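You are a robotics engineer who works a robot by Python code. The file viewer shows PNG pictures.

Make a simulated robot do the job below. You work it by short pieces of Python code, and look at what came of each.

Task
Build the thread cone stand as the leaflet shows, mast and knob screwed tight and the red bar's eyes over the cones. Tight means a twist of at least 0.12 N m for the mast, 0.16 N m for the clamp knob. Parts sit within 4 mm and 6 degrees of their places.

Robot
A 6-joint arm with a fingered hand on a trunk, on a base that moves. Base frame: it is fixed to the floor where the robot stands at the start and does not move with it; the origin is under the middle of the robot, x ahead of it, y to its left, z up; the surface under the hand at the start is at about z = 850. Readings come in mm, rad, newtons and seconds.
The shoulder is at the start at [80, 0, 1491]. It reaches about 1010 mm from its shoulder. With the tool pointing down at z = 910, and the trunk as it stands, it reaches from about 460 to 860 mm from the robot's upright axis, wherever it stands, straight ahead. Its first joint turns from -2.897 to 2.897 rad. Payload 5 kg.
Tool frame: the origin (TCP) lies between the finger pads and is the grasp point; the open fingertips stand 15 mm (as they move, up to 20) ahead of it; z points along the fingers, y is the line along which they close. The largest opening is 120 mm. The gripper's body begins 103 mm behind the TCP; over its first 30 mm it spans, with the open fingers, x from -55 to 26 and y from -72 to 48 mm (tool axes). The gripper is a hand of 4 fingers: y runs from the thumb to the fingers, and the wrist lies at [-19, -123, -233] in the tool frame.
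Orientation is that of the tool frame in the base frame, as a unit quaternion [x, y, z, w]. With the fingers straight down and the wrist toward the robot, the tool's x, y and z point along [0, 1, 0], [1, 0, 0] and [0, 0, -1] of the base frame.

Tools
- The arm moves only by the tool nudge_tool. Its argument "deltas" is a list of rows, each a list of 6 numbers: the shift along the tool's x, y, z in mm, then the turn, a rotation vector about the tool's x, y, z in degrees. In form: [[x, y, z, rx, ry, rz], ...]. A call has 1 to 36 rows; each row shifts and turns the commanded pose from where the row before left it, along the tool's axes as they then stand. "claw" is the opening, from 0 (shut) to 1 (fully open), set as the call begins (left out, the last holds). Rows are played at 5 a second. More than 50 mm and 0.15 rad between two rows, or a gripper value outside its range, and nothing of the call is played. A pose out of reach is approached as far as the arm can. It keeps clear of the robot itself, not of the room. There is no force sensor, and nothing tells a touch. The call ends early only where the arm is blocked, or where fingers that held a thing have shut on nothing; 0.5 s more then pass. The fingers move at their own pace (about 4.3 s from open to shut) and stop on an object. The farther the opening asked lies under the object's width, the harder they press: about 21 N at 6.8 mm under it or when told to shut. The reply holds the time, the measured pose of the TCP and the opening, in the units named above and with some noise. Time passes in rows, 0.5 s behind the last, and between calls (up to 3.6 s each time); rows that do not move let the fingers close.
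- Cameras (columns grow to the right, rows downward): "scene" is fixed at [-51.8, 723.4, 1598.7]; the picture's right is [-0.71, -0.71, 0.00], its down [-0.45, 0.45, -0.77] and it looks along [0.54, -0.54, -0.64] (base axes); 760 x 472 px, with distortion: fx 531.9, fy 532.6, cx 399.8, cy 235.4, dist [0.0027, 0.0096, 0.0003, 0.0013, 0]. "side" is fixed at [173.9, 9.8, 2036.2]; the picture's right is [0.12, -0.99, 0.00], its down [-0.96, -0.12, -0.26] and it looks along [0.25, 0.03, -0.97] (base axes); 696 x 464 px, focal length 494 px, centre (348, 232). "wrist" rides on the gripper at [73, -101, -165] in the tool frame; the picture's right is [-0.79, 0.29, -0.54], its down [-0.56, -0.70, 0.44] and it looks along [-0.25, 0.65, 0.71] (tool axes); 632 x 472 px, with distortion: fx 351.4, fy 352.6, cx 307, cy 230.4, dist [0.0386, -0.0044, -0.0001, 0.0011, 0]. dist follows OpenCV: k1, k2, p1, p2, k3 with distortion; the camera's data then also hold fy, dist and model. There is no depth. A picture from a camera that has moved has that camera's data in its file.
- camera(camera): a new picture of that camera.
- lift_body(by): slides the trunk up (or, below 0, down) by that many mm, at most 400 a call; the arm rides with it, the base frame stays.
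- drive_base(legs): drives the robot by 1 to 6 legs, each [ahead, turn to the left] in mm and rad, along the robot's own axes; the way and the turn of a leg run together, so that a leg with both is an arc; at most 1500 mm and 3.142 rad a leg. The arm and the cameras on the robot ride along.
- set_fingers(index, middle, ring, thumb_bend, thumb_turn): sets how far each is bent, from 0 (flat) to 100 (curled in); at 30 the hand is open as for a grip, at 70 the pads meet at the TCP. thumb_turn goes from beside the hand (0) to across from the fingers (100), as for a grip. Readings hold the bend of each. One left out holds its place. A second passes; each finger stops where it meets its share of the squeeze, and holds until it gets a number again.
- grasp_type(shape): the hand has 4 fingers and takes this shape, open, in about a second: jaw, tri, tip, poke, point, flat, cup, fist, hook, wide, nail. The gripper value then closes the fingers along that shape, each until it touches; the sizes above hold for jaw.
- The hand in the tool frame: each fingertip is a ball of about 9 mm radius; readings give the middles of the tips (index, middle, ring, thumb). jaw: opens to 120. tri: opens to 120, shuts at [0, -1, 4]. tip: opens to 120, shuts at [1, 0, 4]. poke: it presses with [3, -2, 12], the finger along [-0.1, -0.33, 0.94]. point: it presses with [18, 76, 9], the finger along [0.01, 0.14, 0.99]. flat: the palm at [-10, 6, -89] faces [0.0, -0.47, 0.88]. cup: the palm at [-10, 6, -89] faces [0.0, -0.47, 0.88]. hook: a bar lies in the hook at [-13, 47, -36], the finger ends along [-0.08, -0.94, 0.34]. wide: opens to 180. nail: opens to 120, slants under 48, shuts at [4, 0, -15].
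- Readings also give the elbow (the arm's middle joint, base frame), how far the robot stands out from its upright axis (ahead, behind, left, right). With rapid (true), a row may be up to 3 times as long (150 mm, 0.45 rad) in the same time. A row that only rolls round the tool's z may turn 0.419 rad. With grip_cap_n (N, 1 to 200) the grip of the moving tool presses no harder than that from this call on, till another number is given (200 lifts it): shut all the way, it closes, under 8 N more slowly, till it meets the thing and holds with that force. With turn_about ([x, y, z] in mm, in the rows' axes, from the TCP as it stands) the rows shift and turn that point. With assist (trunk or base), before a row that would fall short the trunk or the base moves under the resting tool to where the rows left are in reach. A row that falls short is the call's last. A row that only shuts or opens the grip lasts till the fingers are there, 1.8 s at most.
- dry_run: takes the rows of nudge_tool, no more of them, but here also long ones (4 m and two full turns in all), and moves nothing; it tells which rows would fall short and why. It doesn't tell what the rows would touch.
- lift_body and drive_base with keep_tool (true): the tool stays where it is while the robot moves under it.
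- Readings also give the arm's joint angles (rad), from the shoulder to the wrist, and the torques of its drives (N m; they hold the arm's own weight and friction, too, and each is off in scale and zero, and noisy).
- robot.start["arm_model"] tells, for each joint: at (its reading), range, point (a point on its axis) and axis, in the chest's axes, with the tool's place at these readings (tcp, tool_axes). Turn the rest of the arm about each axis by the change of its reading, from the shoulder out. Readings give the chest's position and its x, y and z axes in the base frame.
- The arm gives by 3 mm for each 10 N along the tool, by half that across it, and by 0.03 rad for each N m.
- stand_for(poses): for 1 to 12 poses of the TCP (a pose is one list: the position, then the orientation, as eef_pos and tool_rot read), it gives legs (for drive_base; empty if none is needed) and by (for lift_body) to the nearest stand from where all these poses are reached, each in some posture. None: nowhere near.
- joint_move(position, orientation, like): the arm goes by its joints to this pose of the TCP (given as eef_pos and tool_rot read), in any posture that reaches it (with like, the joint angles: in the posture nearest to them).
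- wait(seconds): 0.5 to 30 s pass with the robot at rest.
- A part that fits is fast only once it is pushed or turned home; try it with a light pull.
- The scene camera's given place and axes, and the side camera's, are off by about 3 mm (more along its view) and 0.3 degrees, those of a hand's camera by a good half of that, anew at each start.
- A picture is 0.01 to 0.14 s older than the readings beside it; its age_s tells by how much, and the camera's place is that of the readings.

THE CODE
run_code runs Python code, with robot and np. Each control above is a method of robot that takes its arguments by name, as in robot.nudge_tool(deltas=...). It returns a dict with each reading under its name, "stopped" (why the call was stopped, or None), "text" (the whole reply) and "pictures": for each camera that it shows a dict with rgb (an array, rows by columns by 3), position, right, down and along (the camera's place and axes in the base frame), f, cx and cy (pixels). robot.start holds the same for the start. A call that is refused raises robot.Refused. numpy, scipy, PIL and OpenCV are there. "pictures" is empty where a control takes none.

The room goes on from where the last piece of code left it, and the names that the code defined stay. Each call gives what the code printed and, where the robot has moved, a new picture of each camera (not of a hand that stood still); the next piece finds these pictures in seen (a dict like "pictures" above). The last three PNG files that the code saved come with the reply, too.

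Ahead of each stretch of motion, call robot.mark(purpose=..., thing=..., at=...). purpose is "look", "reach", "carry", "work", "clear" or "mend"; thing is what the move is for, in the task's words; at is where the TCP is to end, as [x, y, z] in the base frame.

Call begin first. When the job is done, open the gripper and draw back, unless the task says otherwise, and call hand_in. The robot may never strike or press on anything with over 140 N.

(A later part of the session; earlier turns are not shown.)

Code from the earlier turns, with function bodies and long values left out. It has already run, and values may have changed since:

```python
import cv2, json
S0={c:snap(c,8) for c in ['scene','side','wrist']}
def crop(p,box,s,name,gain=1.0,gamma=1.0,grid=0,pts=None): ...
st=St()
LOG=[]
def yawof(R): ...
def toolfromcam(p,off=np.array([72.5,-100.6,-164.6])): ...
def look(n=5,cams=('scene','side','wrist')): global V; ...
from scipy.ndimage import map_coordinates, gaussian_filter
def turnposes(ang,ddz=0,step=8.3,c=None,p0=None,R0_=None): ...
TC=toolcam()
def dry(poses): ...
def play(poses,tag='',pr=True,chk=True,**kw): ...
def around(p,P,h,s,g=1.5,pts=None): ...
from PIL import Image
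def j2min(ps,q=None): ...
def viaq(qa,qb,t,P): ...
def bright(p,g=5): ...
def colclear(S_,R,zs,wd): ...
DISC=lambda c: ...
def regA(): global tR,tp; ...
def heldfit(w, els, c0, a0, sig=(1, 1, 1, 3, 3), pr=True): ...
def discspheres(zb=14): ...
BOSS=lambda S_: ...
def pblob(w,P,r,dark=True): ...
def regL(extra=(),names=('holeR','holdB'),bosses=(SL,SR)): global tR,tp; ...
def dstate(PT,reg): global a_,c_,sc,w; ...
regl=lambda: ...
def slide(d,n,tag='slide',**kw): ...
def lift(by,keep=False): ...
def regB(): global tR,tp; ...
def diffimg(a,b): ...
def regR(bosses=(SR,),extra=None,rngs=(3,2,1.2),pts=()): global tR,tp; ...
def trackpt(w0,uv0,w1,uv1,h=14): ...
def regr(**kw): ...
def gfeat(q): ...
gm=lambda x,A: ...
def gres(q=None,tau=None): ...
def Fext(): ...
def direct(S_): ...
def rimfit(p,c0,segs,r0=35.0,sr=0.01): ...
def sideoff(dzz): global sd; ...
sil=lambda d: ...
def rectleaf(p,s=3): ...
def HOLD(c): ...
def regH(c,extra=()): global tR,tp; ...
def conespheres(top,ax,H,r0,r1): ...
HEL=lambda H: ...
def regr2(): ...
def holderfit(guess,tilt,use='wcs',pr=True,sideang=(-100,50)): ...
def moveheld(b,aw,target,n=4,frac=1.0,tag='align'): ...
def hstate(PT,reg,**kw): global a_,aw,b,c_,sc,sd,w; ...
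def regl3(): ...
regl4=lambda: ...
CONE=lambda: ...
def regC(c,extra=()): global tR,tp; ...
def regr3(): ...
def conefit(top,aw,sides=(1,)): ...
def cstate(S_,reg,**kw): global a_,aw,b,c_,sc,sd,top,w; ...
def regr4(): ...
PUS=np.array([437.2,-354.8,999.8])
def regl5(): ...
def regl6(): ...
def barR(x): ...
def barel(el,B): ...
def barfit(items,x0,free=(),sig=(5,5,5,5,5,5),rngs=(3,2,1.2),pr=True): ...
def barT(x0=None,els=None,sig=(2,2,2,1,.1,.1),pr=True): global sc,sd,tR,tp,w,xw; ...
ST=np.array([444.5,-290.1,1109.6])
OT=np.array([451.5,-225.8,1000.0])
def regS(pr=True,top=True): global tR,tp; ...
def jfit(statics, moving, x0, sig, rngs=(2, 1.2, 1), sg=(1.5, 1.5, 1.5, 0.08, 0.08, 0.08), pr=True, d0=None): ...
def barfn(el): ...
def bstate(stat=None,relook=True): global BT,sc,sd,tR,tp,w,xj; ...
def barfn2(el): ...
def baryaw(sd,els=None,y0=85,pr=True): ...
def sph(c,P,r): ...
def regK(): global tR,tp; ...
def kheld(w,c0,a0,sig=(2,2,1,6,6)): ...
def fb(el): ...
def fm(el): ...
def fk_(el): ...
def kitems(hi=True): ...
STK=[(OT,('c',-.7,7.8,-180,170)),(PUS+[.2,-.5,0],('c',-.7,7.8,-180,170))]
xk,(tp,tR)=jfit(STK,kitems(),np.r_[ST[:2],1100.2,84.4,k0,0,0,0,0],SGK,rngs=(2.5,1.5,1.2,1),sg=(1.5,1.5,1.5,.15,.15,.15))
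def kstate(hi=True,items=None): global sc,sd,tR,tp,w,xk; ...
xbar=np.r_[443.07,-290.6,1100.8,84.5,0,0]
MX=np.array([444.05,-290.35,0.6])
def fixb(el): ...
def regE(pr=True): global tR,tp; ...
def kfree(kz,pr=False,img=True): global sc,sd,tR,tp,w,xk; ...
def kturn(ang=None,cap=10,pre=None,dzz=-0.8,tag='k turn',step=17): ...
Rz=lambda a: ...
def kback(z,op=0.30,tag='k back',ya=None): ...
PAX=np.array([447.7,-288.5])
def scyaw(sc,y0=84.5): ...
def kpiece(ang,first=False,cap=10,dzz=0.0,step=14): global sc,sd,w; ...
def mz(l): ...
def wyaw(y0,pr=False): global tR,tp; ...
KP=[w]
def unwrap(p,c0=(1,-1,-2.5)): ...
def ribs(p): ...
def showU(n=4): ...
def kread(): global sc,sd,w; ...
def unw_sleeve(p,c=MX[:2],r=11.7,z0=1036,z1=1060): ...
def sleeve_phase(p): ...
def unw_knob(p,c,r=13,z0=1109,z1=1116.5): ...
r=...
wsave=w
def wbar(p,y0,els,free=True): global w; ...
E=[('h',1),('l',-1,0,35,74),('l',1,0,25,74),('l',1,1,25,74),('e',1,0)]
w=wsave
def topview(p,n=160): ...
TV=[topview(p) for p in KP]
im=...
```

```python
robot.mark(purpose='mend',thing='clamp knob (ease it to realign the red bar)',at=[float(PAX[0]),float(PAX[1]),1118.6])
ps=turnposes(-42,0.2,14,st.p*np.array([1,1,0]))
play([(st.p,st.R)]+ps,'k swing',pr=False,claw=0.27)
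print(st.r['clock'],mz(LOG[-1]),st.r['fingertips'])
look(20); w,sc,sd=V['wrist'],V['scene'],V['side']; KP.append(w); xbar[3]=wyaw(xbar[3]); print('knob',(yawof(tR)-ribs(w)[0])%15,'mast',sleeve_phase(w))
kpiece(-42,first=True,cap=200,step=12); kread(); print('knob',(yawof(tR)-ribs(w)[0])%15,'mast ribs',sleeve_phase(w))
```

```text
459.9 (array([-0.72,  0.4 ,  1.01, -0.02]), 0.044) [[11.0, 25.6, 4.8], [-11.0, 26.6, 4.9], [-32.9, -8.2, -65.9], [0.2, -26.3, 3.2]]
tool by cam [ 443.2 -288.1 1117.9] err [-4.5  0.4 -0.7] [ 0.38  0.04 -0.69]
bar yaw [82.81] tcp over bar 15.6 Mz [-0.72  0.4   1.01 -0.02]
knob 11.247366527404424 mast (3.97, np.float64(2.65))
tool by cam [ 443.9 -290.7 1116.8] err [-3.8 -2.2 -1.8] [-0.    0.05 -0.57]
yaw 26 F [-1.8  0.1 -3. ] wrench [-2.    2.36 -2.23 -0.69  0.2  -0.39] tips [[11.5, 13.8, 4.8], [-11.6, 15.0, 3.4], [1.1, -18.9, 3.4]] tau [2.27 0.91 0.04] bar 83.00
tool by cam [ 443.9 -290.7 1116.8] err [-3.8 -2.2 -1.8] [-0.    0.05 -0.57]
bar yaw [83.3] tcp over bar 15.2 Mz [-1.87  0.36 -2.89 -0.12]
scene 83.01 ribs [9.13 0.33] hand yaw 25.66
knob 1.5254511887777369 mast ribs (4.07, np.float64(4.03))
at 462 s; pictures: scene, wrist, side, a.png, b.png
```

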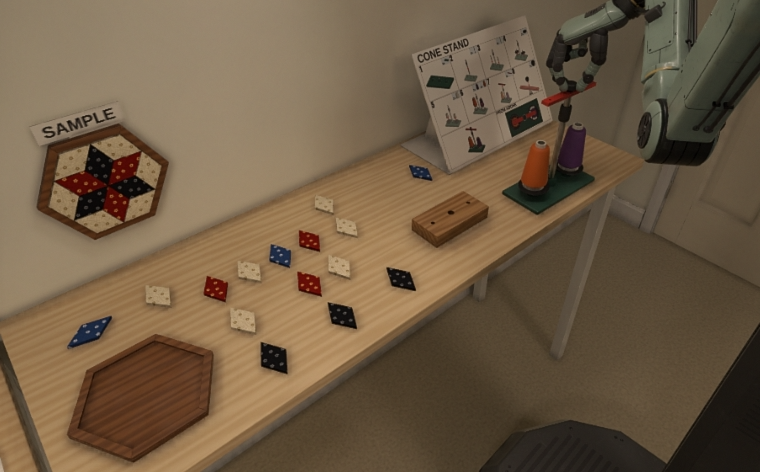

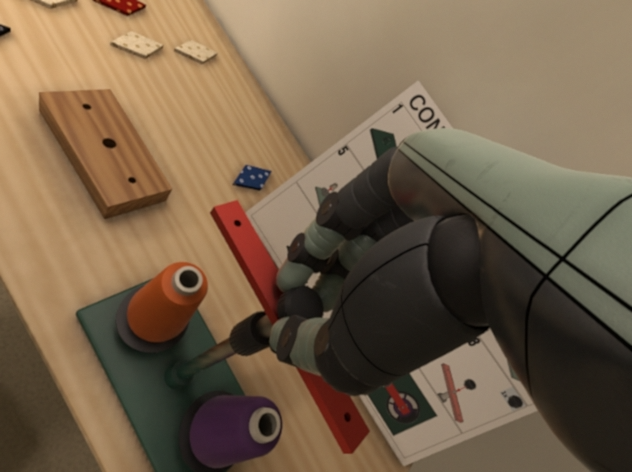

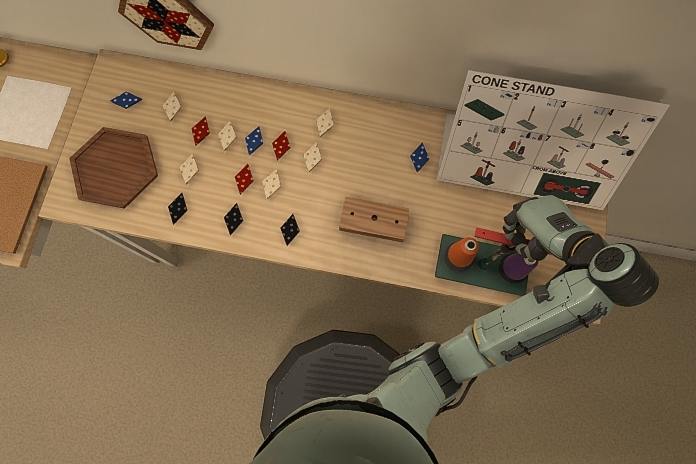

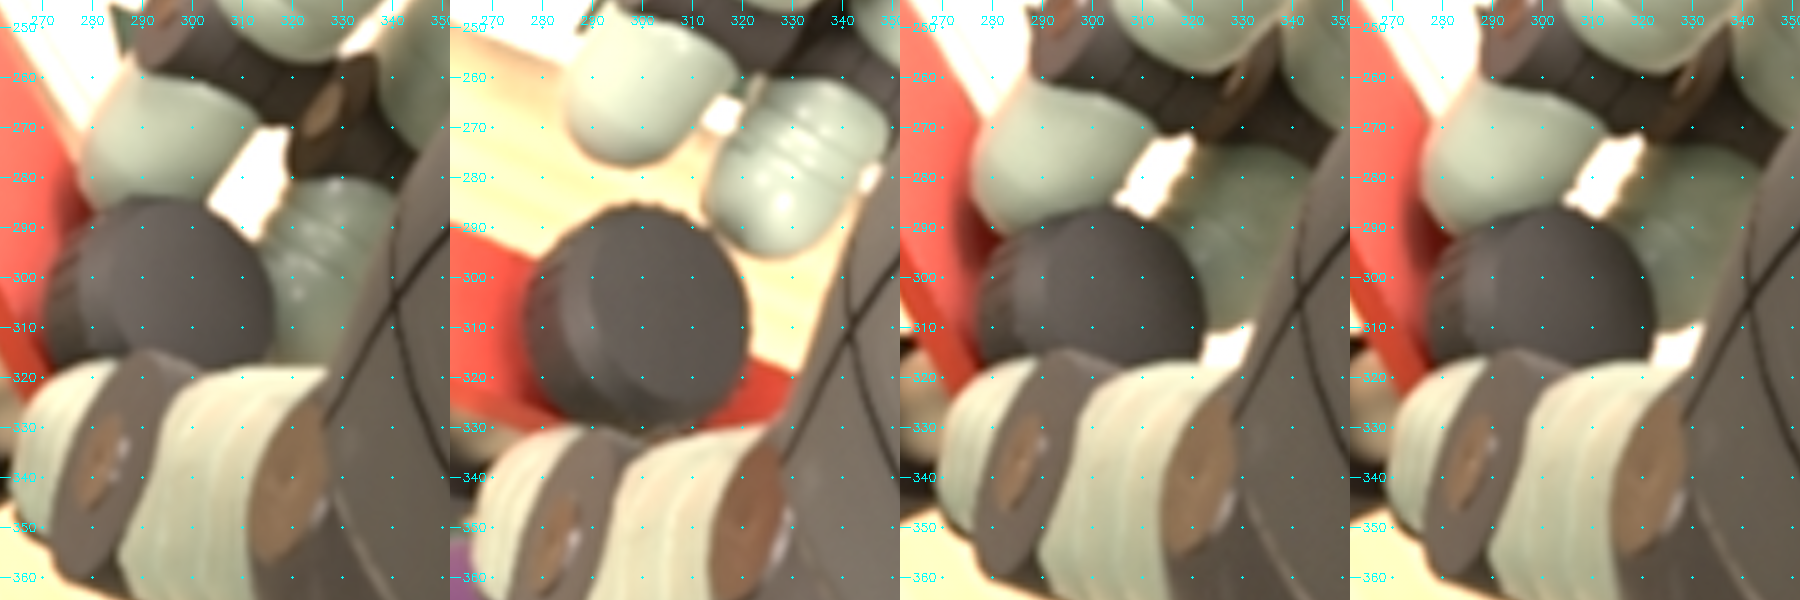

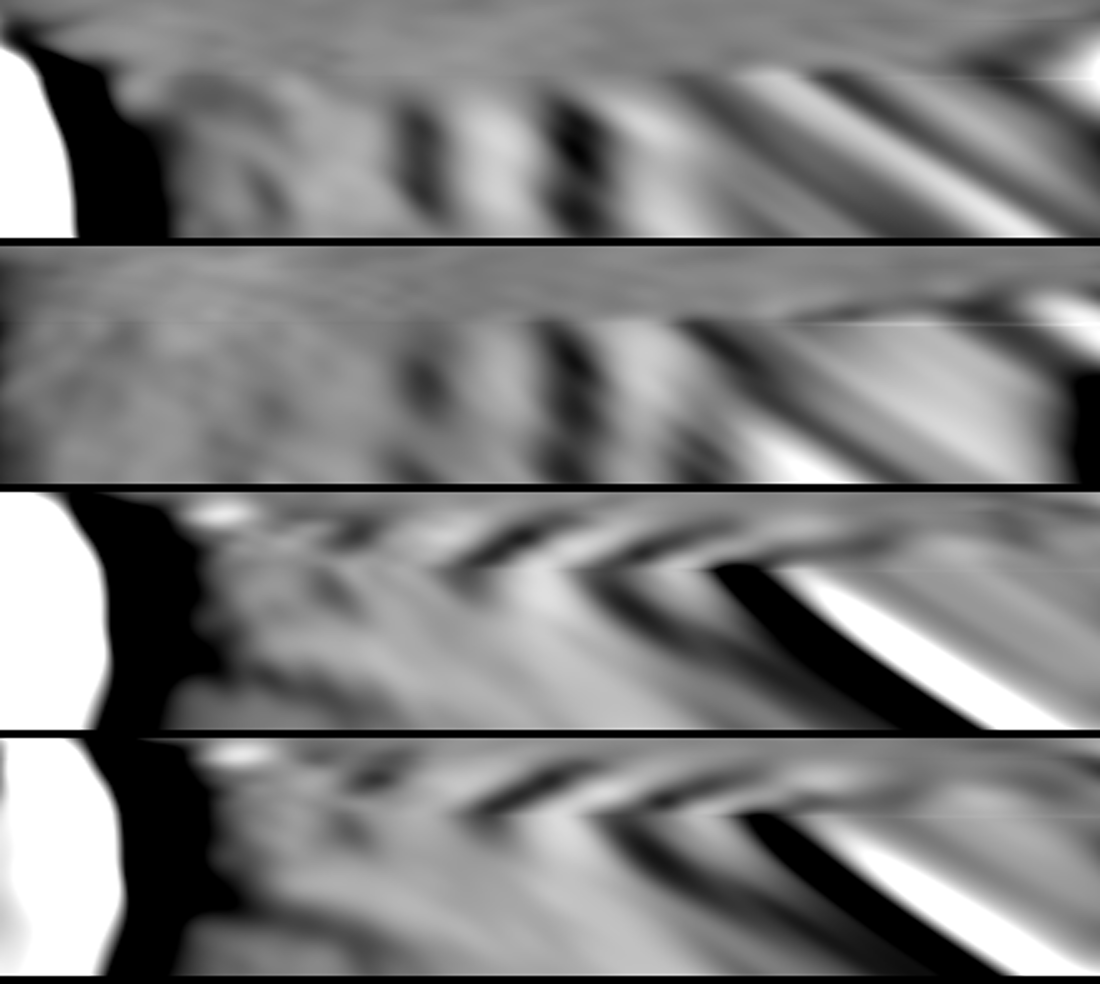

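```python
yb=np.radians(xbar[3]); ub=np.array([np.cos(yb),np.sin(yb),0]); nb=np.array([np.sin(yb),-np.cos(yb),0])
PK0=st.p.copy(); RK0=st.R.copy()
tip=tp+tR@np.array([11,33,4.5]); rel=tip-xbar[:3]
gap=rel@nb-8-9; print('index along',rel@ub,'gap',gap,'z',tip[2])
dn=-(gap+1.8)
offs=[(0,0,0),(4,0,-1),(12,0,-4.5),(22,-.3,-9),(30,-1.5,-11.8),(34,-(gap-2),-12.5),(35,-gap,-12.5),(35,dn,-12.5)]
ps=[(PK0+ub*a+nb*b+[0,0,c],RK0) for a,b,c in offs]
for p,R in ps:
    q=tp+(p-PK0); T=[q+tR@np.array(v) for v in ([11,33,4.5],[-11,33,4.5],[0,-33,3])]
    print([round(float(np.linalg.norm((t-MX)[:2]))-13-9,1) for t in T],[round(float(abs((t-xbar[:3])@nb))-17,1) for t in T])
print(dry(ps))
robot.mark(purpose='mend',thing='red bar (turn its eyes back over the cones)',at=[float(v) for v in ps[-1][0]-nb*2.5])
play(ps,'bar nudge',pr=False,claw=0.40)
print(st.r['clock'],mz(LOG[-1]),st.r['fingertips'])
look(20); w,sc,sd=V['wrist'],V['scene'],V['side']
Image.fromarray(np.hstack([around(w,ST+[0,20,-10],130,3,1.6),around(sc,ST+[0,0,-5],39,10,1.5),around(sd,ST+[0,0,-5],39,10,1.2)])).save('a.png')
```

```text
index along 27.18017223821323 gap 4.631665444117083 z 1111.5959579406674
[11.9, 11.5, 12.2] [4.6, 16.4, 11.2]
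[15.1, 12.7, 10.3] [4.6, 16.4, 11.2]
[22.0, 16.3, 7.8] [4.6, 16.4, 11.2]
[30.9, 22.1, 7.8] [4.3, 16.1, 11.5]
[38.0, 27.2, 11.0] [3.1, 14.9, 12.7]
[41.4, 29.7, 13.7] [2.0, 13.8, 13.9]
[41.9, 29.4, 15.9] [-0.0, 11.8, 15.9]
[41.4, 28.5, 17.5] [-1.8, 10.0, 17.7]
every row is in reach
fingertips at the last pose, as now bent (base frame): [[451.0, -237.0, 1100.0], [462.0, -258.0, 1101.0], [453.0, -287.0, 1182.0], [426.0, -261.0, 1102.0]]
465.5 (array([ 0.05,  0.29,  0.67, -0.01]), 0.043) [[10.7, 32.9, 5.1], [-10.7, 32.9, 3.9], [-32.6, -8.7, -65.7], [0.1, -33.8, 3.5]]
tool by cam [ 441.3 -254.8 1106. ] err [-4.1 -1.8 -0.1] [-0.12  0.13 -0.56]
at 466 s; pictures: scene, wrist, side
```

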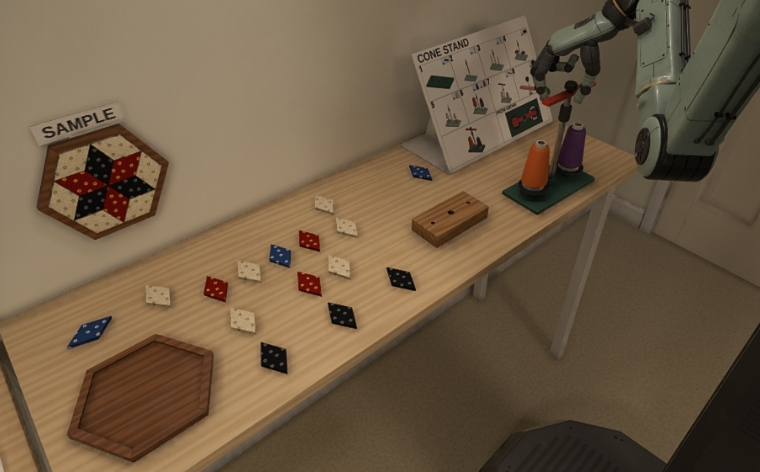

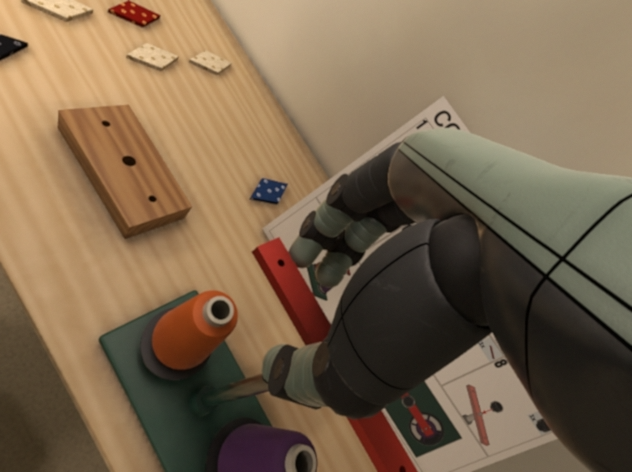

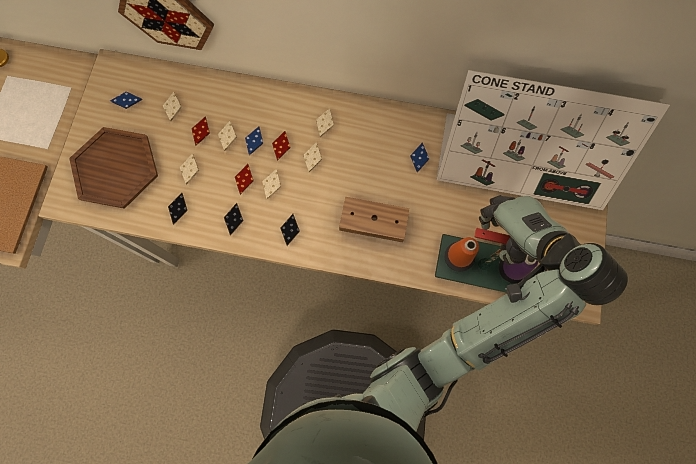

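```python
def nyaw(y0):
    global tp,tR
    f=lambda el:(lambda c,x,g=barfn(el):g(c,np.r_[x[0],x[1],xbar[2],x[2],0,0]))
    S=[STK[0],(OT,('c',-100.4,29.1,-70,70))]
    L=[(w,f(e)) for e in [('h',1),('l',-1,0,35,55),('l',1,0,35,74),('l',1,1,35,74),('e',1,0)]]+[(sc,f(e)) for e in [('l',1,1,30,74),('e',1,1)]]
    x,(tp,tR)=jfit(S,L,[xbar[0],xbar[1],y0],[.001,.001,10],rngs=(5,3,2,1.2,1),sg=(1.5,1.5,1.5,.15,.15,.15))
    x2,(tp,tR)=jfit(S,L+[(w,f(e)) for e in [('l',1,0,-60,-35),('l',1,1,-60,-35),('l',-1,0,-60,-35)]]+[(sd,f(e)) for e in [('l',1,1,40,74)]],x,[.6,.6,10],rngs=(3,2,1.2,1),sg=(1.5,1.5,1.5,.15,.15,.15))
    print('scene',scyaw(sc,x[2]))
    Image.fromarray(np.hstack([around(w,ST+[0,20,-10],130,3,1.6,np.vstack(w['ov'])),around(sc,ST+[0,0,-5],39,10,1.5,np.vstack(sc['ov'])),around(sd,ST+[0,0,-5],39,10,1.2,np.vstack(sd['ov']))])).save('n.png')
    return x[2],x2
y1,x2=nyaw(85)
tip=tp+tR@np.array(st.r['fingertips'][0]); print(tp,tip)
```

```text
jfit d [-0.49  0.36  0.22  0.31 -0.05 -0.07] x [443.07, -290.6, 84.01] sd [0.   0.   0.16] rms [0.4, 0.9, 0.5, 1.2, 0.4, 0.3, 0.3, 0.3, 0.6]
jfit d [-1.43 -0.06 -0.26  0.24  0.14 -0.06] x [442.43, -290.27, 83.6] sd [0.24 0.22 0.2 ] rms [0.3, 0.9, 0.4, 1.2, 0.3, 0.1, 0.3, 0.6, 0.4, 0.2, 0.3, 0.4, 0.5]
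scene 83.80970836284115
[ 441.44438994 -253.62443729 1104.01592818] [ 466.52851712 -229.79719302 1098.92093121]
at 466 s; pictures: none, as the robot has not moved
```

```python
slide(-nb*3.9,3,'bar nudge 2')
print(st.r['clock'],mz(LOG[-1]),st.r['fingertips'])
look(20); w,sc,sd=V['wrist'],V['scene'],V['side']
y1,x2=nyaw(87.3)
Image.open('n.png').resize((1800,600)).save('a.png')
```

```text
466.6 (array([ 0.79,  0.66,  1.82, -0.05]), 0.043) [[10.7, 33.6, 4.8], [-10.7, 32.9, 3.9], [-32.6, -8.7, -65.7], [0.1, -33.8, 3.5]]
tool by cam [ 438.3 -254.  1104.8] err [-3.3 -1.5 -1.3] [-0.08 -0.   -0.62]
jfit d [-0.28  0.74 -0.85  0.17 -0.07 -0.08] x [443.07, -290.6, 86.69] sd [0.   0.   0.16] rms [0.4, 0.9, 0.5, 1.2, 0.5, 0.3, 0.2, 0.4, 0.6]
jfit d [-0.47  0.26 -0.17  0.03 -0.05 -0.01] x [442.66, -290.46, 86.3] sd [0.21 0.2  0.17] rms [0.4, 0.8, 0.5, 1.3, 0.5, 0.3, 0.4, 0.4, 0.6, 0.0, 0.4, 0.6, 0.5]
scene 86.5929471982846
at 467 s; pictures: scene, wrist, side, a.png
```

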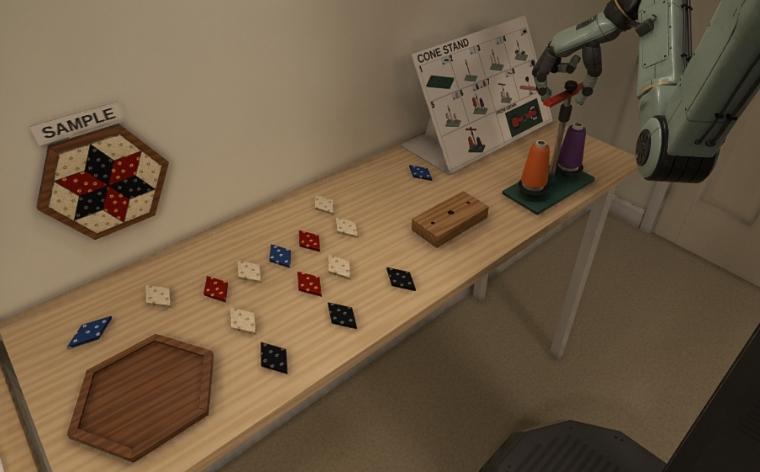

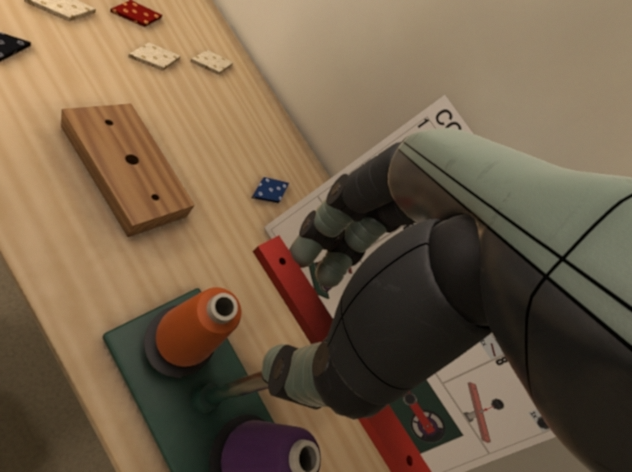

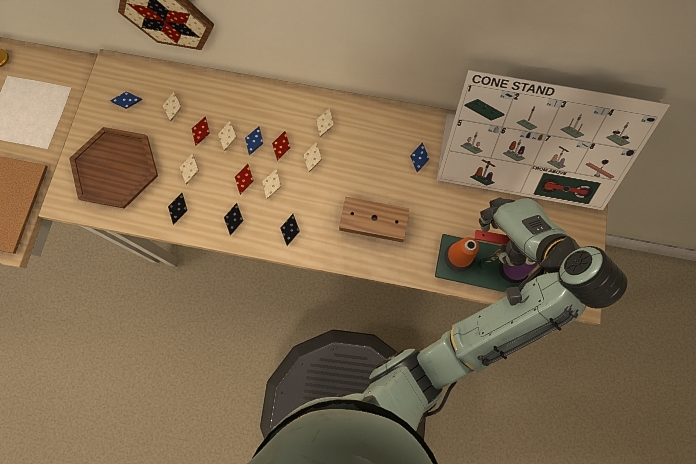

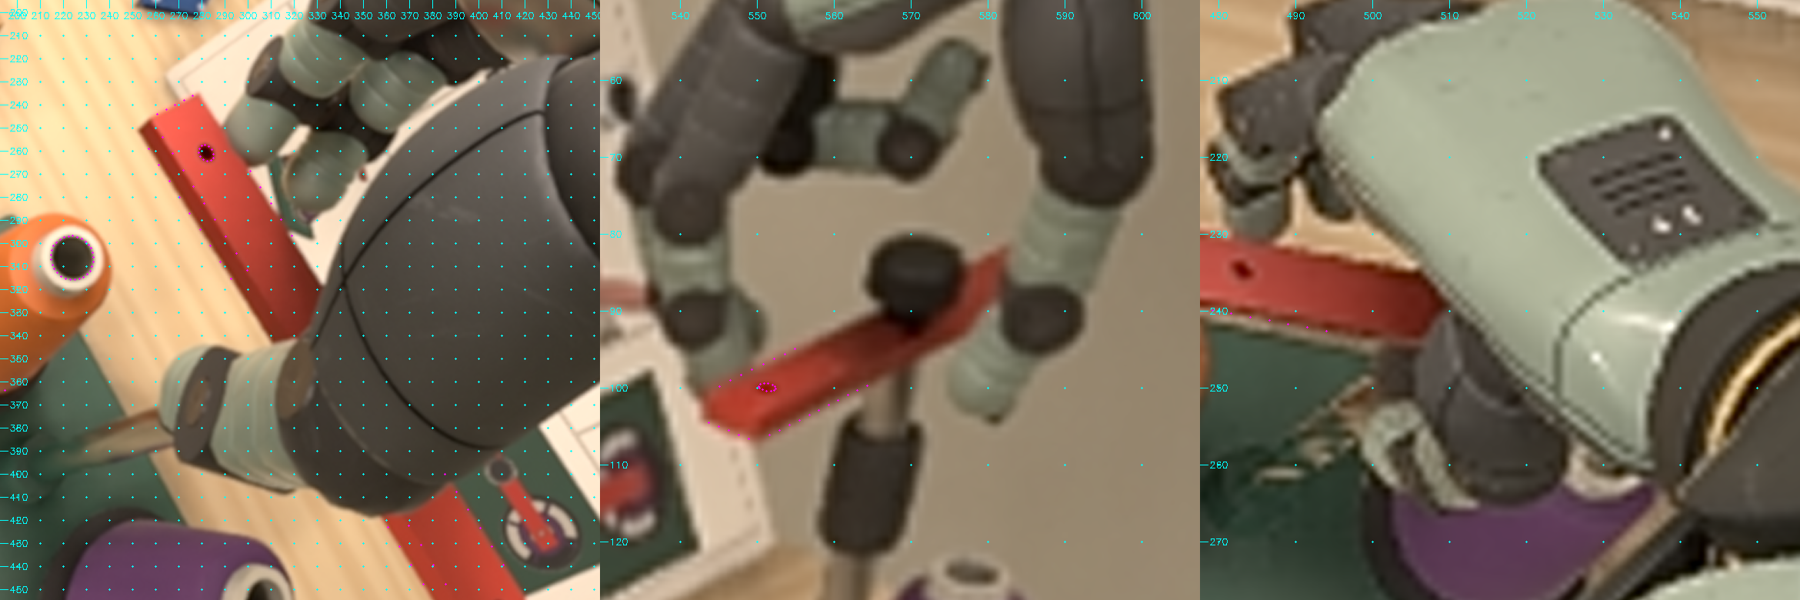

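```python
b0=(st.p-PK0)@nb; print(b0)
offs=[(35,b0-1.3,-12.5),(35,b0-1.4,-12.5),(34,b0+3,-11),(28,b0+8,-6.5),(18,-0.5,-2),(8,0,-0.2),(2,0,0),(0,0,0)]
ps=[(PK0+ub*a+nb*b+[0,0,c],RK0) for a,b,c in offs]
robot.mark(purpose='mend',thing='red bar (end the nudge), then back to the clamp knob',at=[float(v) for v in PK0])
play(ps,'to knob',pr=False)
print(st.r['clock'],mz(LOG[-1]),st.r['fingertips'])
look(30); w,sc,sd=V['wrist'],V['scene'],V['side']; KP=[w]
xbar[3]=wyaw(scyaw(sc,87.7)); print('knob',(yawof(tR)-ribs(w)[0])%15,ribs(w),'mast',sleeve_phase(w))
print(wbar(w,xbar[3],E+[('h',-1),('l',1,0,-74,-45),('l',1,1,-74,-45)]).round(2))
kfree(18.3,img=False)
```

```text
-10.331665444117071
468.7 (array([-0.91,  0.54,  1.17, -0.06]), 0.043) [[11.4, 32.7, 4.6], [-10.7, 32.9, 3.9], [-32.6, -8.7, -65.7], [0.1, -33.8, 3.5]]
tool by cam [ 444.2 -291.6 1118.1] err [-3.5 -3.1 -0.5] [-0.1   0.02 -0.6 ]
bar yaw [85.9] tcp over bar 16.4 Mz [-0.91  0.54  1.17 -0.06]
knob 14.24250810064405 (np.float64(11.388528586447924), np.float64(2.420723141925636)) mast (3.65, np.float64(3.47))
[ 442.49 -290.58   85.65]
tool by cam [ 444.2 -291.6 1118.1] err [-3.5 -3.1 -0.5] [-0.1   0.02 -0.6 ]
bar yaw 85.70 knob-mast [-0.63  0.12 18.32] knob in tool [ 1.22 -0.49 -2.47] tool-cmd [-3.34 -2.58 -1.92] tcp over bar 15.8
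at 469 s; pictures: scene, wrist, side
```

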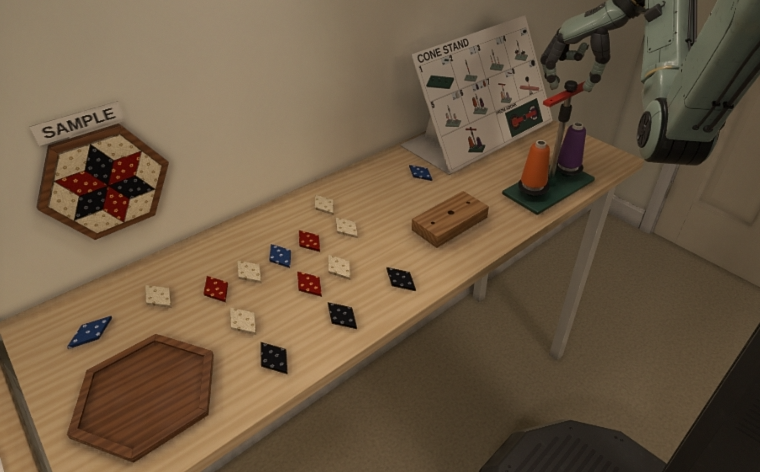

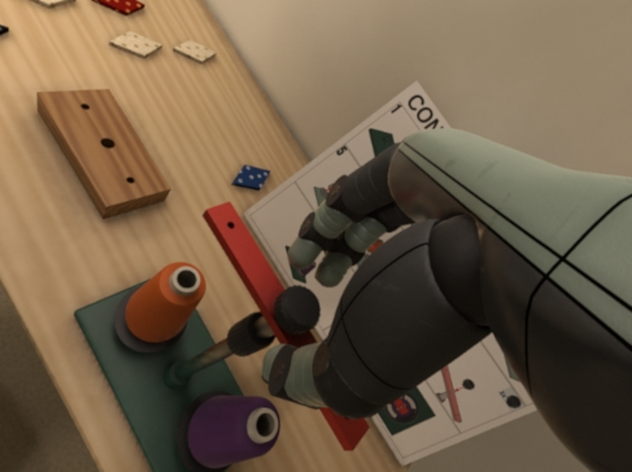

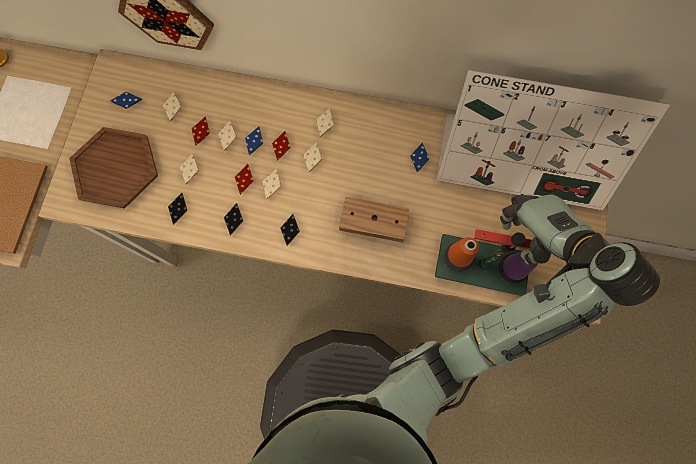

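```python
offs=[(5,-.3,-1.5),(15,-1.5,-5.5),(26,-3,-10),(33,-5,-12.5),(35,-7.5,-13),(35,-10,-13),(35,-12.2,-13),(35,-13.2,-13),(35,-13.2,-13),(35,-12.5,-13),(34.5,-8,-12)]
ps=[(PK0+ub*a+nb*b+[0,0,c],RK0) for a,b,c in offs]
robot.mark(purpose='mend',thing='red bar (turn it 2 degrees more before clamping)',at=[float(v) for v in ps[-3][0]])
play(ps,'bar nudge 3',pr=False)
print(st.r['clock'],mz(LOG[-1]),st.r['fingertips'])
look(20); w,sc,sd=V['wrist'],V['scene'],V['side']
y1,x2=nyaw(scyaw(sc,87.7))
Image.open('n.png').resize((1800,600)).save('a.png')
```

```text
471.3 (array([-0.43,  0.28,  0.48, -0.04]), 0.043) [[11.2, 32.5, 4.8], [-10.7, 32.9, 3.9], [-32.6, -8.7, -65.7], [0.1, -33.8, 3.5]]
tool by cam [ 439.7 -253.7 1104.9] err [-4.1 -0.4 -1.7] [ 0.03  0.2  -0.57]
jfit d [ 0.87 -0.07 -1.07  0.15  0.05 -0.15] x [443.07, -290.6, 86.65] sd [0.   0.   0.16] rms [0.4, 1.0, 0.4, 0.7, 0.3, 0.3, 0.2, 0.6, 0.5]
jfit d [ 0.71 -0.29 -0.3   0.05  0.07 -0.05] x [442.77, -290.6, 86.44] sd [0.22 0.2  0.18] rms [0.4, 0.9, 0.4, 0.9, 0.3, 0.3, 0.4, 0.6, 0.5, 0.1, 0.5, 0.7, 0.5]
scene 86.37642947209476
at 471 s; pictures: scene, wrist, side, a.png
```

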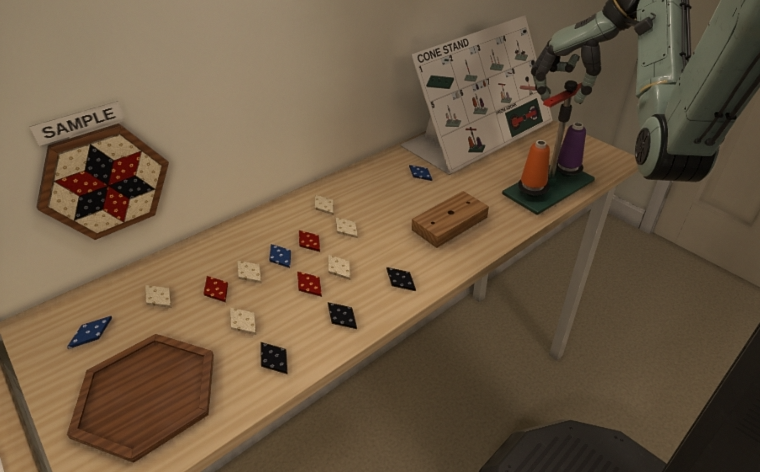

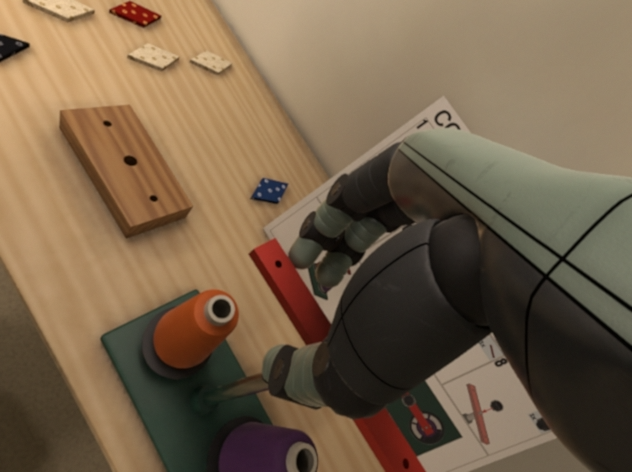

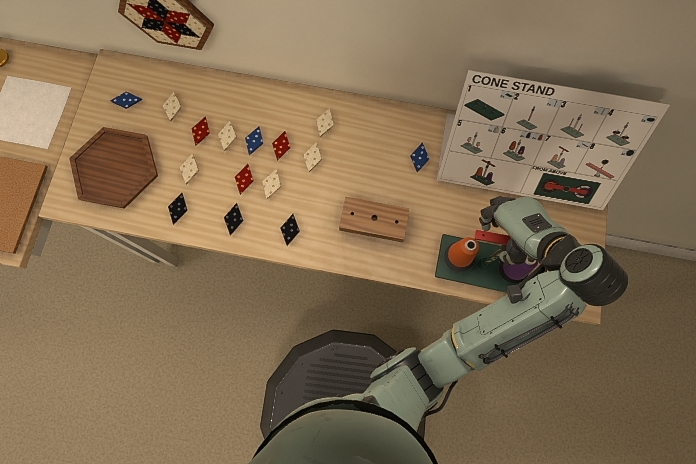

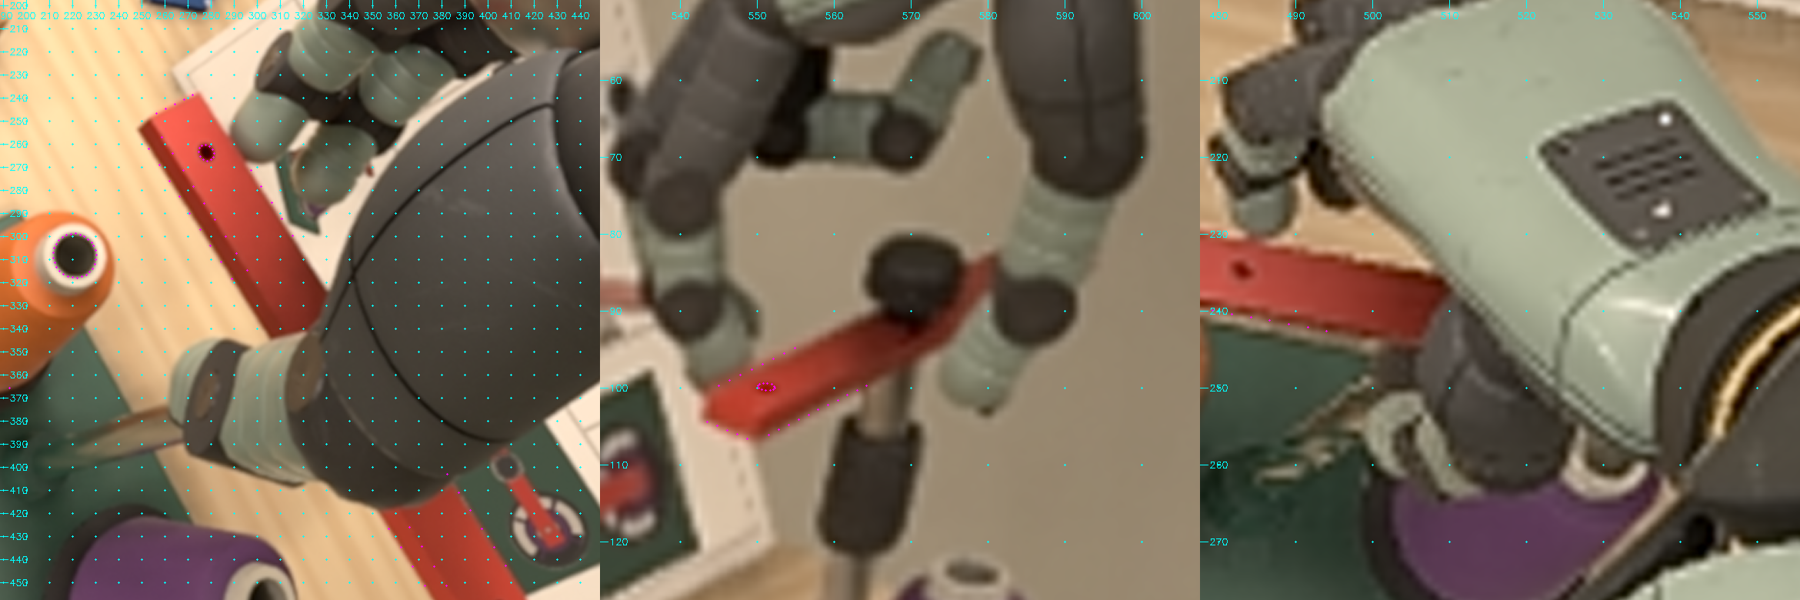

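```python
offs=[(32,-5.5,-10),(26,-2.5,-6),(17,-0.5,-2.2),(8,0,-0.6),(2,0,-0.3),(0,0,-0.3)]
ps=[(PK0+ub*a+nb*b+[0,0,c],RK0) for a,b,c in offs]
robot.mark(purpose='reach',thing='clamp knob',at=[float(v) for v in ps[-1][0]])
play(ps,'to knob',pr=False)
print(st.r['clock'],mz(LOG[-1]),st.r['fingertips'])
look(30); w,sc,sd=V['wrist'],V['scene'],V['side']; KP.append(w)
xbar[3]=wyaw(scyaw(sc,86.6)); print('knob',(yawof(tR)-ribs(w)[0])%15,ribs(w),'mast',sleeve_phase(w))
print(wbar(w,xbar[3],E+[('h',-1),('l',1,0,-74,-45),('l',1,1,-74,-45)]).round(2))
kfree(18.3,img=False)
a=S0['scene']['rgbf'] if 'rgbf' in S0['scene'] else S0['scene']['rgb'].astype(float); b=V['scene']['rgbf']
box=(495,150,605,220)
Image.fromarray(np.hstack([crop({'rgb':b},box,6,None,1.6,.8),crop({'rgb':np.clip(128+3*(b-a),0,255)},box,6,None)])).save('b.png')
```

```text
472.8 (array([ 0.03,  0.66,  0.77, -0.02]), 0.043) [[10.6, 32.1, 5.1], [-10.7, 32.9, 3.9], [-32.6, -8.7, -65.7], [0.1, -33.8, 3.5]]
tool by cam [ 443.4 -289.1 1117.7] err [-4.3 -0.6 -0.6] [-0.02  0.11 -0.47]
bar yaw [86.65] tcp over bar 17.0 Mz [ 0.03  0.66  0.77 -0.02]
knob 14.173140394085896 (np.float64(11.54911564220154), np.float64(1.8067452464667844)) mast (4.14, np.float64(3.63))
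[ 442.54 -290.6    86.53]
tool by cam [ 443.4 -289.1 1117.7] err [-4.3 -0.6 -0.6] [-0.02  0.11 -0.47]
bar yaw 86.50 knob-mast [-0.53  0.07 18.46] knob in tool [-1.12 -1.23 -2.43] tool-cmd [-3.61 -0.2  -1.41] tcp over bar 16.0
at 473 s; pictures: scene, wrist, side, b.png
```

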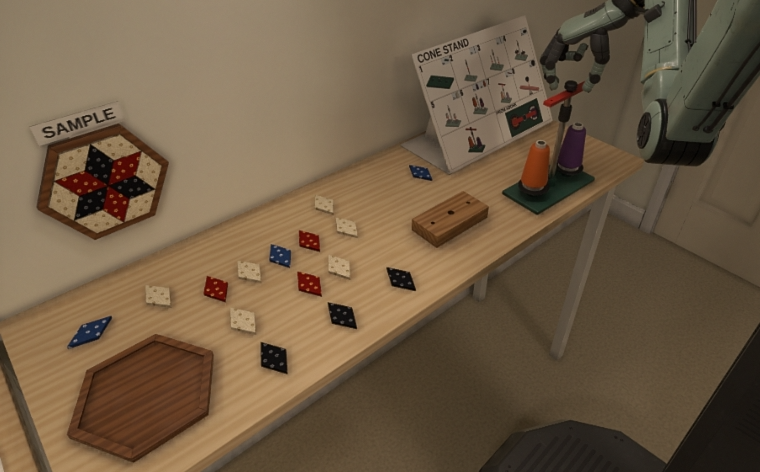

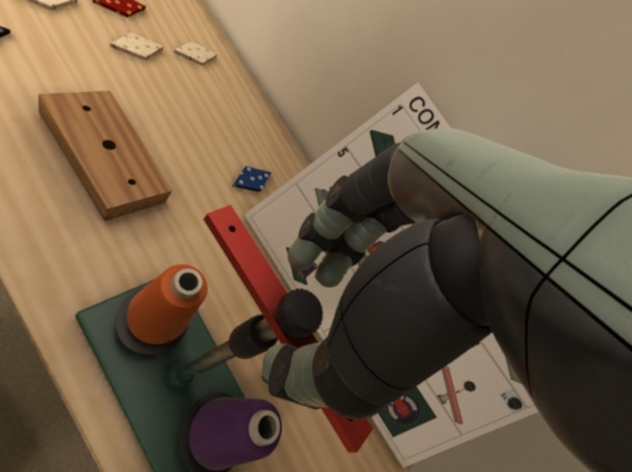

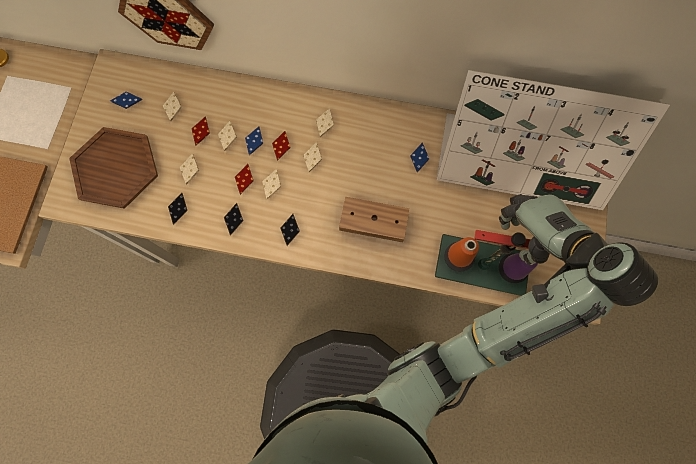

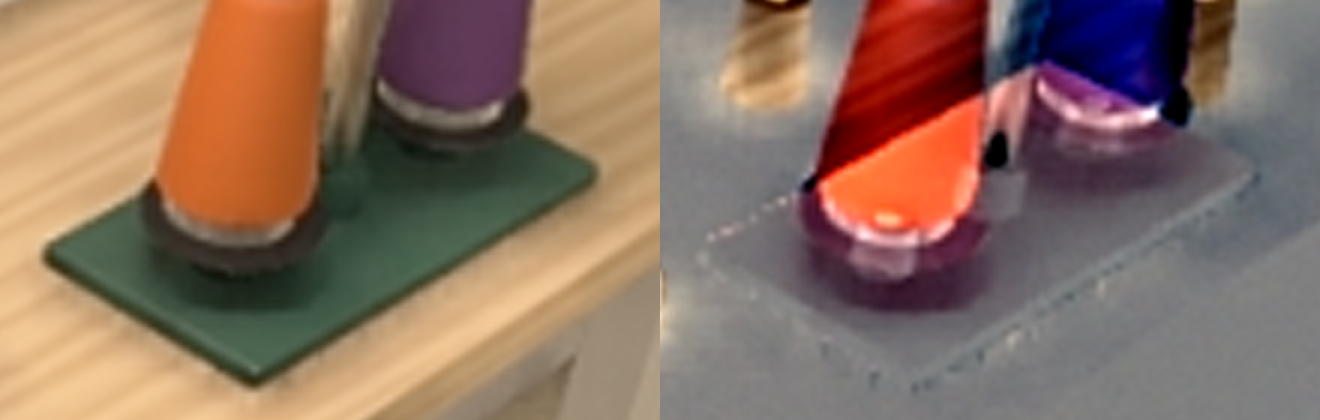

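```python
def ribs(p):
    tp_,tR_=p['tool'] if 'tool' in p else toolfromcam(p); best=None
    c1=tR_.T@(np.array([443.7,-290.6,1119.1])-tp_); c1[2]=-2.5
    for d in ([0,0],[.8,0],[-.8,0],[0,.8],[0,-.8]):
        I,c=unwrap(p,c1+np.r_[d,0]); row=I[120:175,120:250].mean(0); t=np.arange(120,250)*.25-10
        z=(row*np.hanning(len(row))*np.exp(2j*np.pi*t/15)).sum()
        if best is None or abs(z)>best[1]: best=(float((np.degrees(np.angle(-z))/360*15)%15),float(abs(z))); p['kc']=c
    return best
def showU(n=4):
    im=np.vstack([np.pad(np.clip(128+unwrap(p,p.get('kc',(1,-1,-2.5)))[0][70:]*900,0,255),((0,4),(0,0))) for p in KP[-n:]]).astype(np.uint8)
    Image.fromarray(cv2.resize(im,None,fx=2.5,fy=2,interpolation=cv2.INTER_CUBIC)).save('b.png')
def tight(ang,first=False,step=14):
    global w,sc,sd
    ps=turnposes(-ang,0,step,st.p*np.array([1,1,0]))
    play(([(st.p,st.R)] if first else [])+ps,'k tight',pr=False,**(dict(claw=0,grip_cap_n=200) if first else {}))
    print('t',st.r['clock'],'yaw %.0f'%yawof(st.R),mz(LOG[-1]),'tips',[st.r['fingertips'][i] for i in (0,1,3)],'tau',st.tau[-3:])
    look(30); w,sc,sd=V['wrist'],V['scene'],V['side']; KP.append(w)
    y_=scyaw(sc,scyaw(sc,xbar[3])); xbar[3]=wyaw(xbar[3]-.5); rb=ribs(w)
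    print('scene bar %.2f'%y_,'hand yaw %.2f'%yawof(tR),'ribs in tool %.1f amp %.1f'%rb,'knob mod15 %.1f'%((yawof(tR)-rb[0])%15),'centre',w['kc'].round(2),'mast',sleeve_phase(w))
    Image.fromarray(np.hstack([crop(p,(262,245,352,365),5,None,2.5,.8,10) for p in KP[-4:]])).save('a.png'); showU()
print(ribs(w),w['kc'])
robot.mark(purpose='work',thing='clamp knob (screw tight)',at=[float(v) for v in st.p])
tight(54,first=True)
```

```text
(11.535302289237286, 1.7824101700466144) [-1.23694235 -1.4180072  -2.49711341]
t 476.3 yaw -28 (array([ 1.19,  2.7 , -1.43,  0.09]), 0.045) tips [[12.0, 11.1, 4.7], [-10.9, 15.7, 4.8], [-3.4, -19.9, 2.9]] tau [-0.56  1.39  0.06]
tool by cam [ 444.6 -289.6 1116.7] err [-3.1 -1.1 -1.6] [ 0.27  0.   -0.45]
bar yaw [84.85] tcp over bar 13.1 Mz [ 1.19  2.7  -1.43  0.09]
scene bar 84.78 hand yaw -28.15 ribs in tool 14.4 amp 2.1 knob mod15 2.4 centre [-3.25  0.46 -2.5 ] mast (3.34, np.float64(2.04))
at 476 s; pictures: scene, wrist, side, a.png, b.png
```

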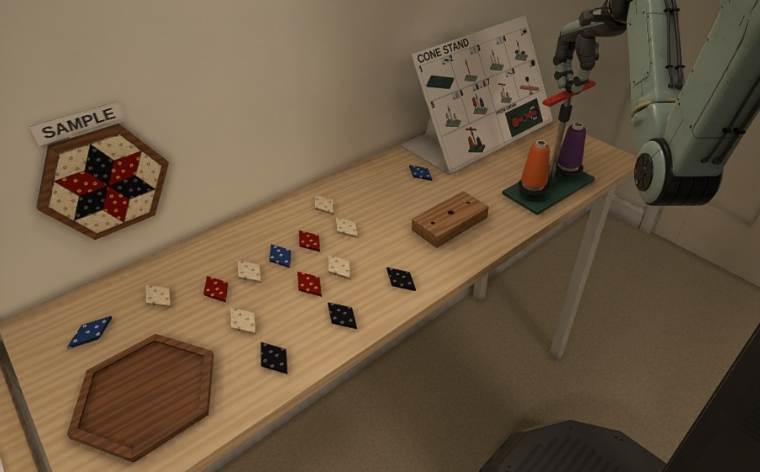

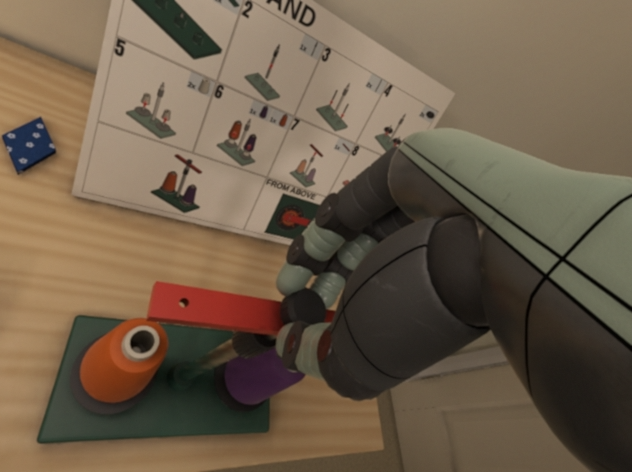

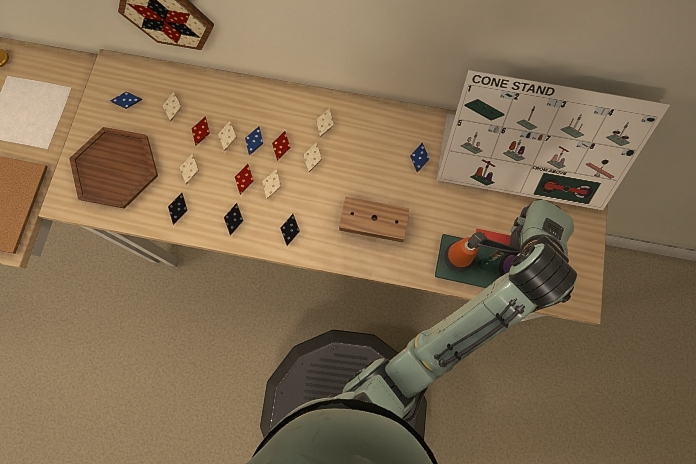

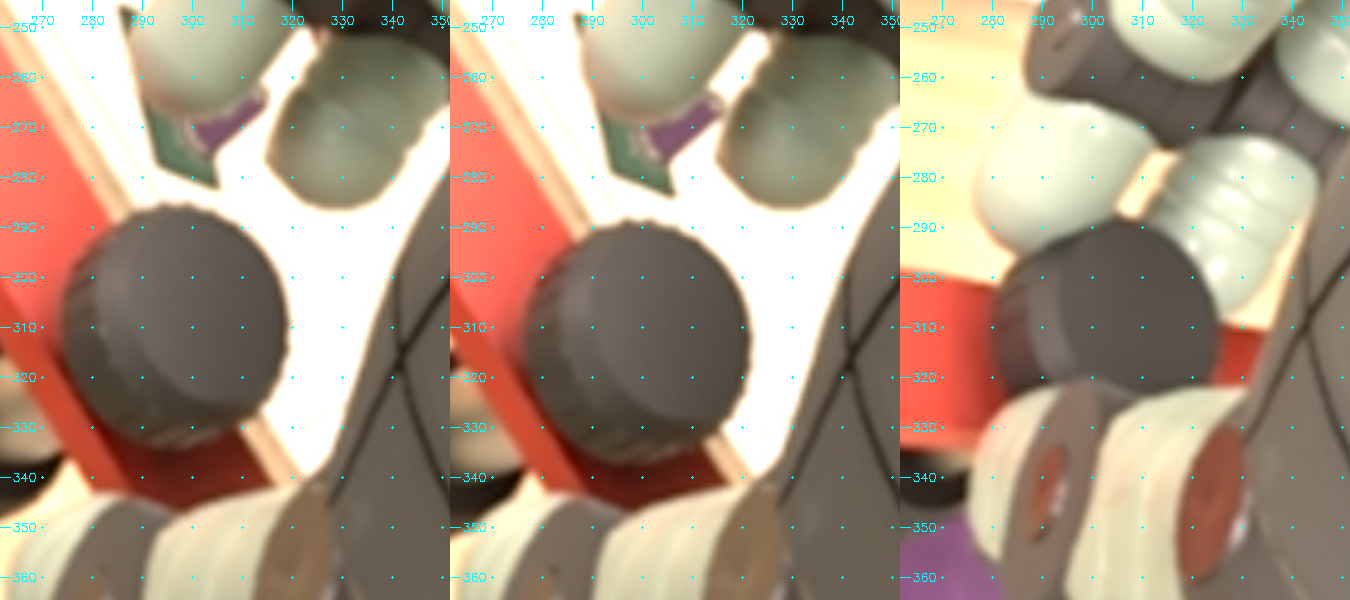

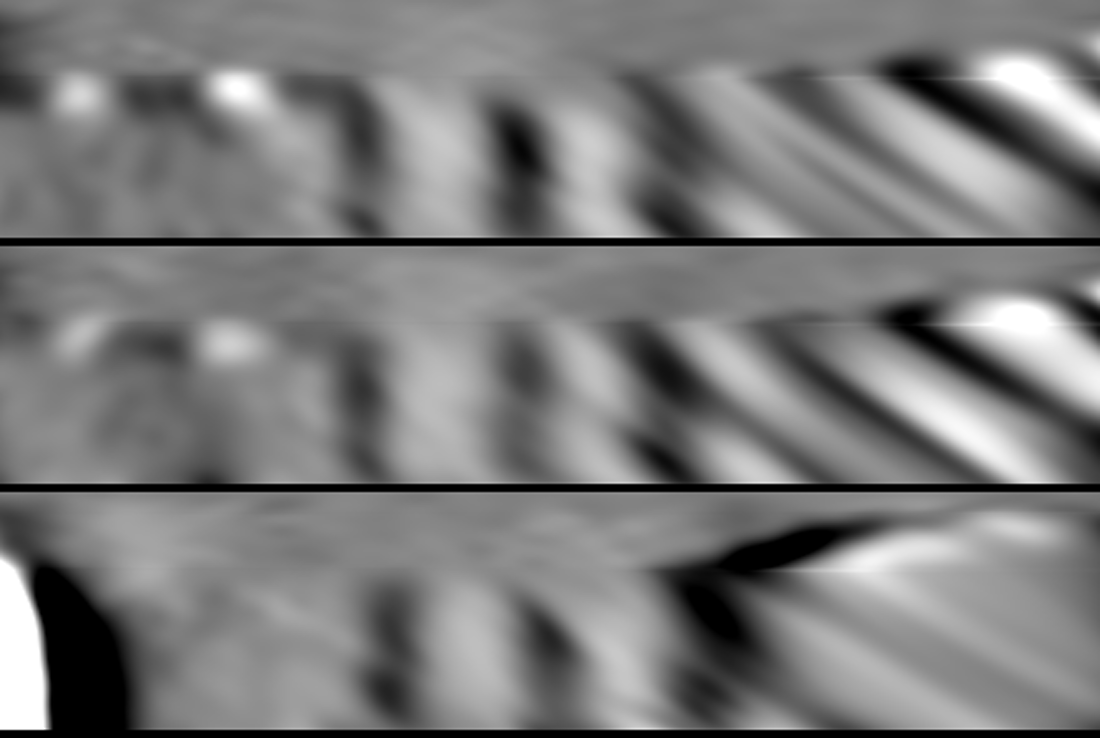

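```python
tight(11)
```

```text
t 477.2 yaw -39 (array([1.09, 3.61, 0.4 , 0.27]), 0.045) tips [[11.0, 10.8, 3.6], [-10.9, 15.7, 4.8], [-3.4, -19.9, 2.9]] tau [-1.24  1.34  0.18]
tool by cam [ 445.4 -288.9 1117.2] err [-2.3 -0.4 -1.1] [ 0.08 -0.19 -0.4 ]
bar yaw [84.12] tcp over bar 13.3 Mz [1.09 3.61 0.4  0.27]
scene bar 84.19 hand yaw -39.08 ribs in tool 13.2 amp 1.8 knob mod15 7.7 centre [-3.56  0.26 -2.5 ] mast (4.18, np.float64(1.59))
at 477 s; pictures: scene, wrist, side, a.png, b.png
```

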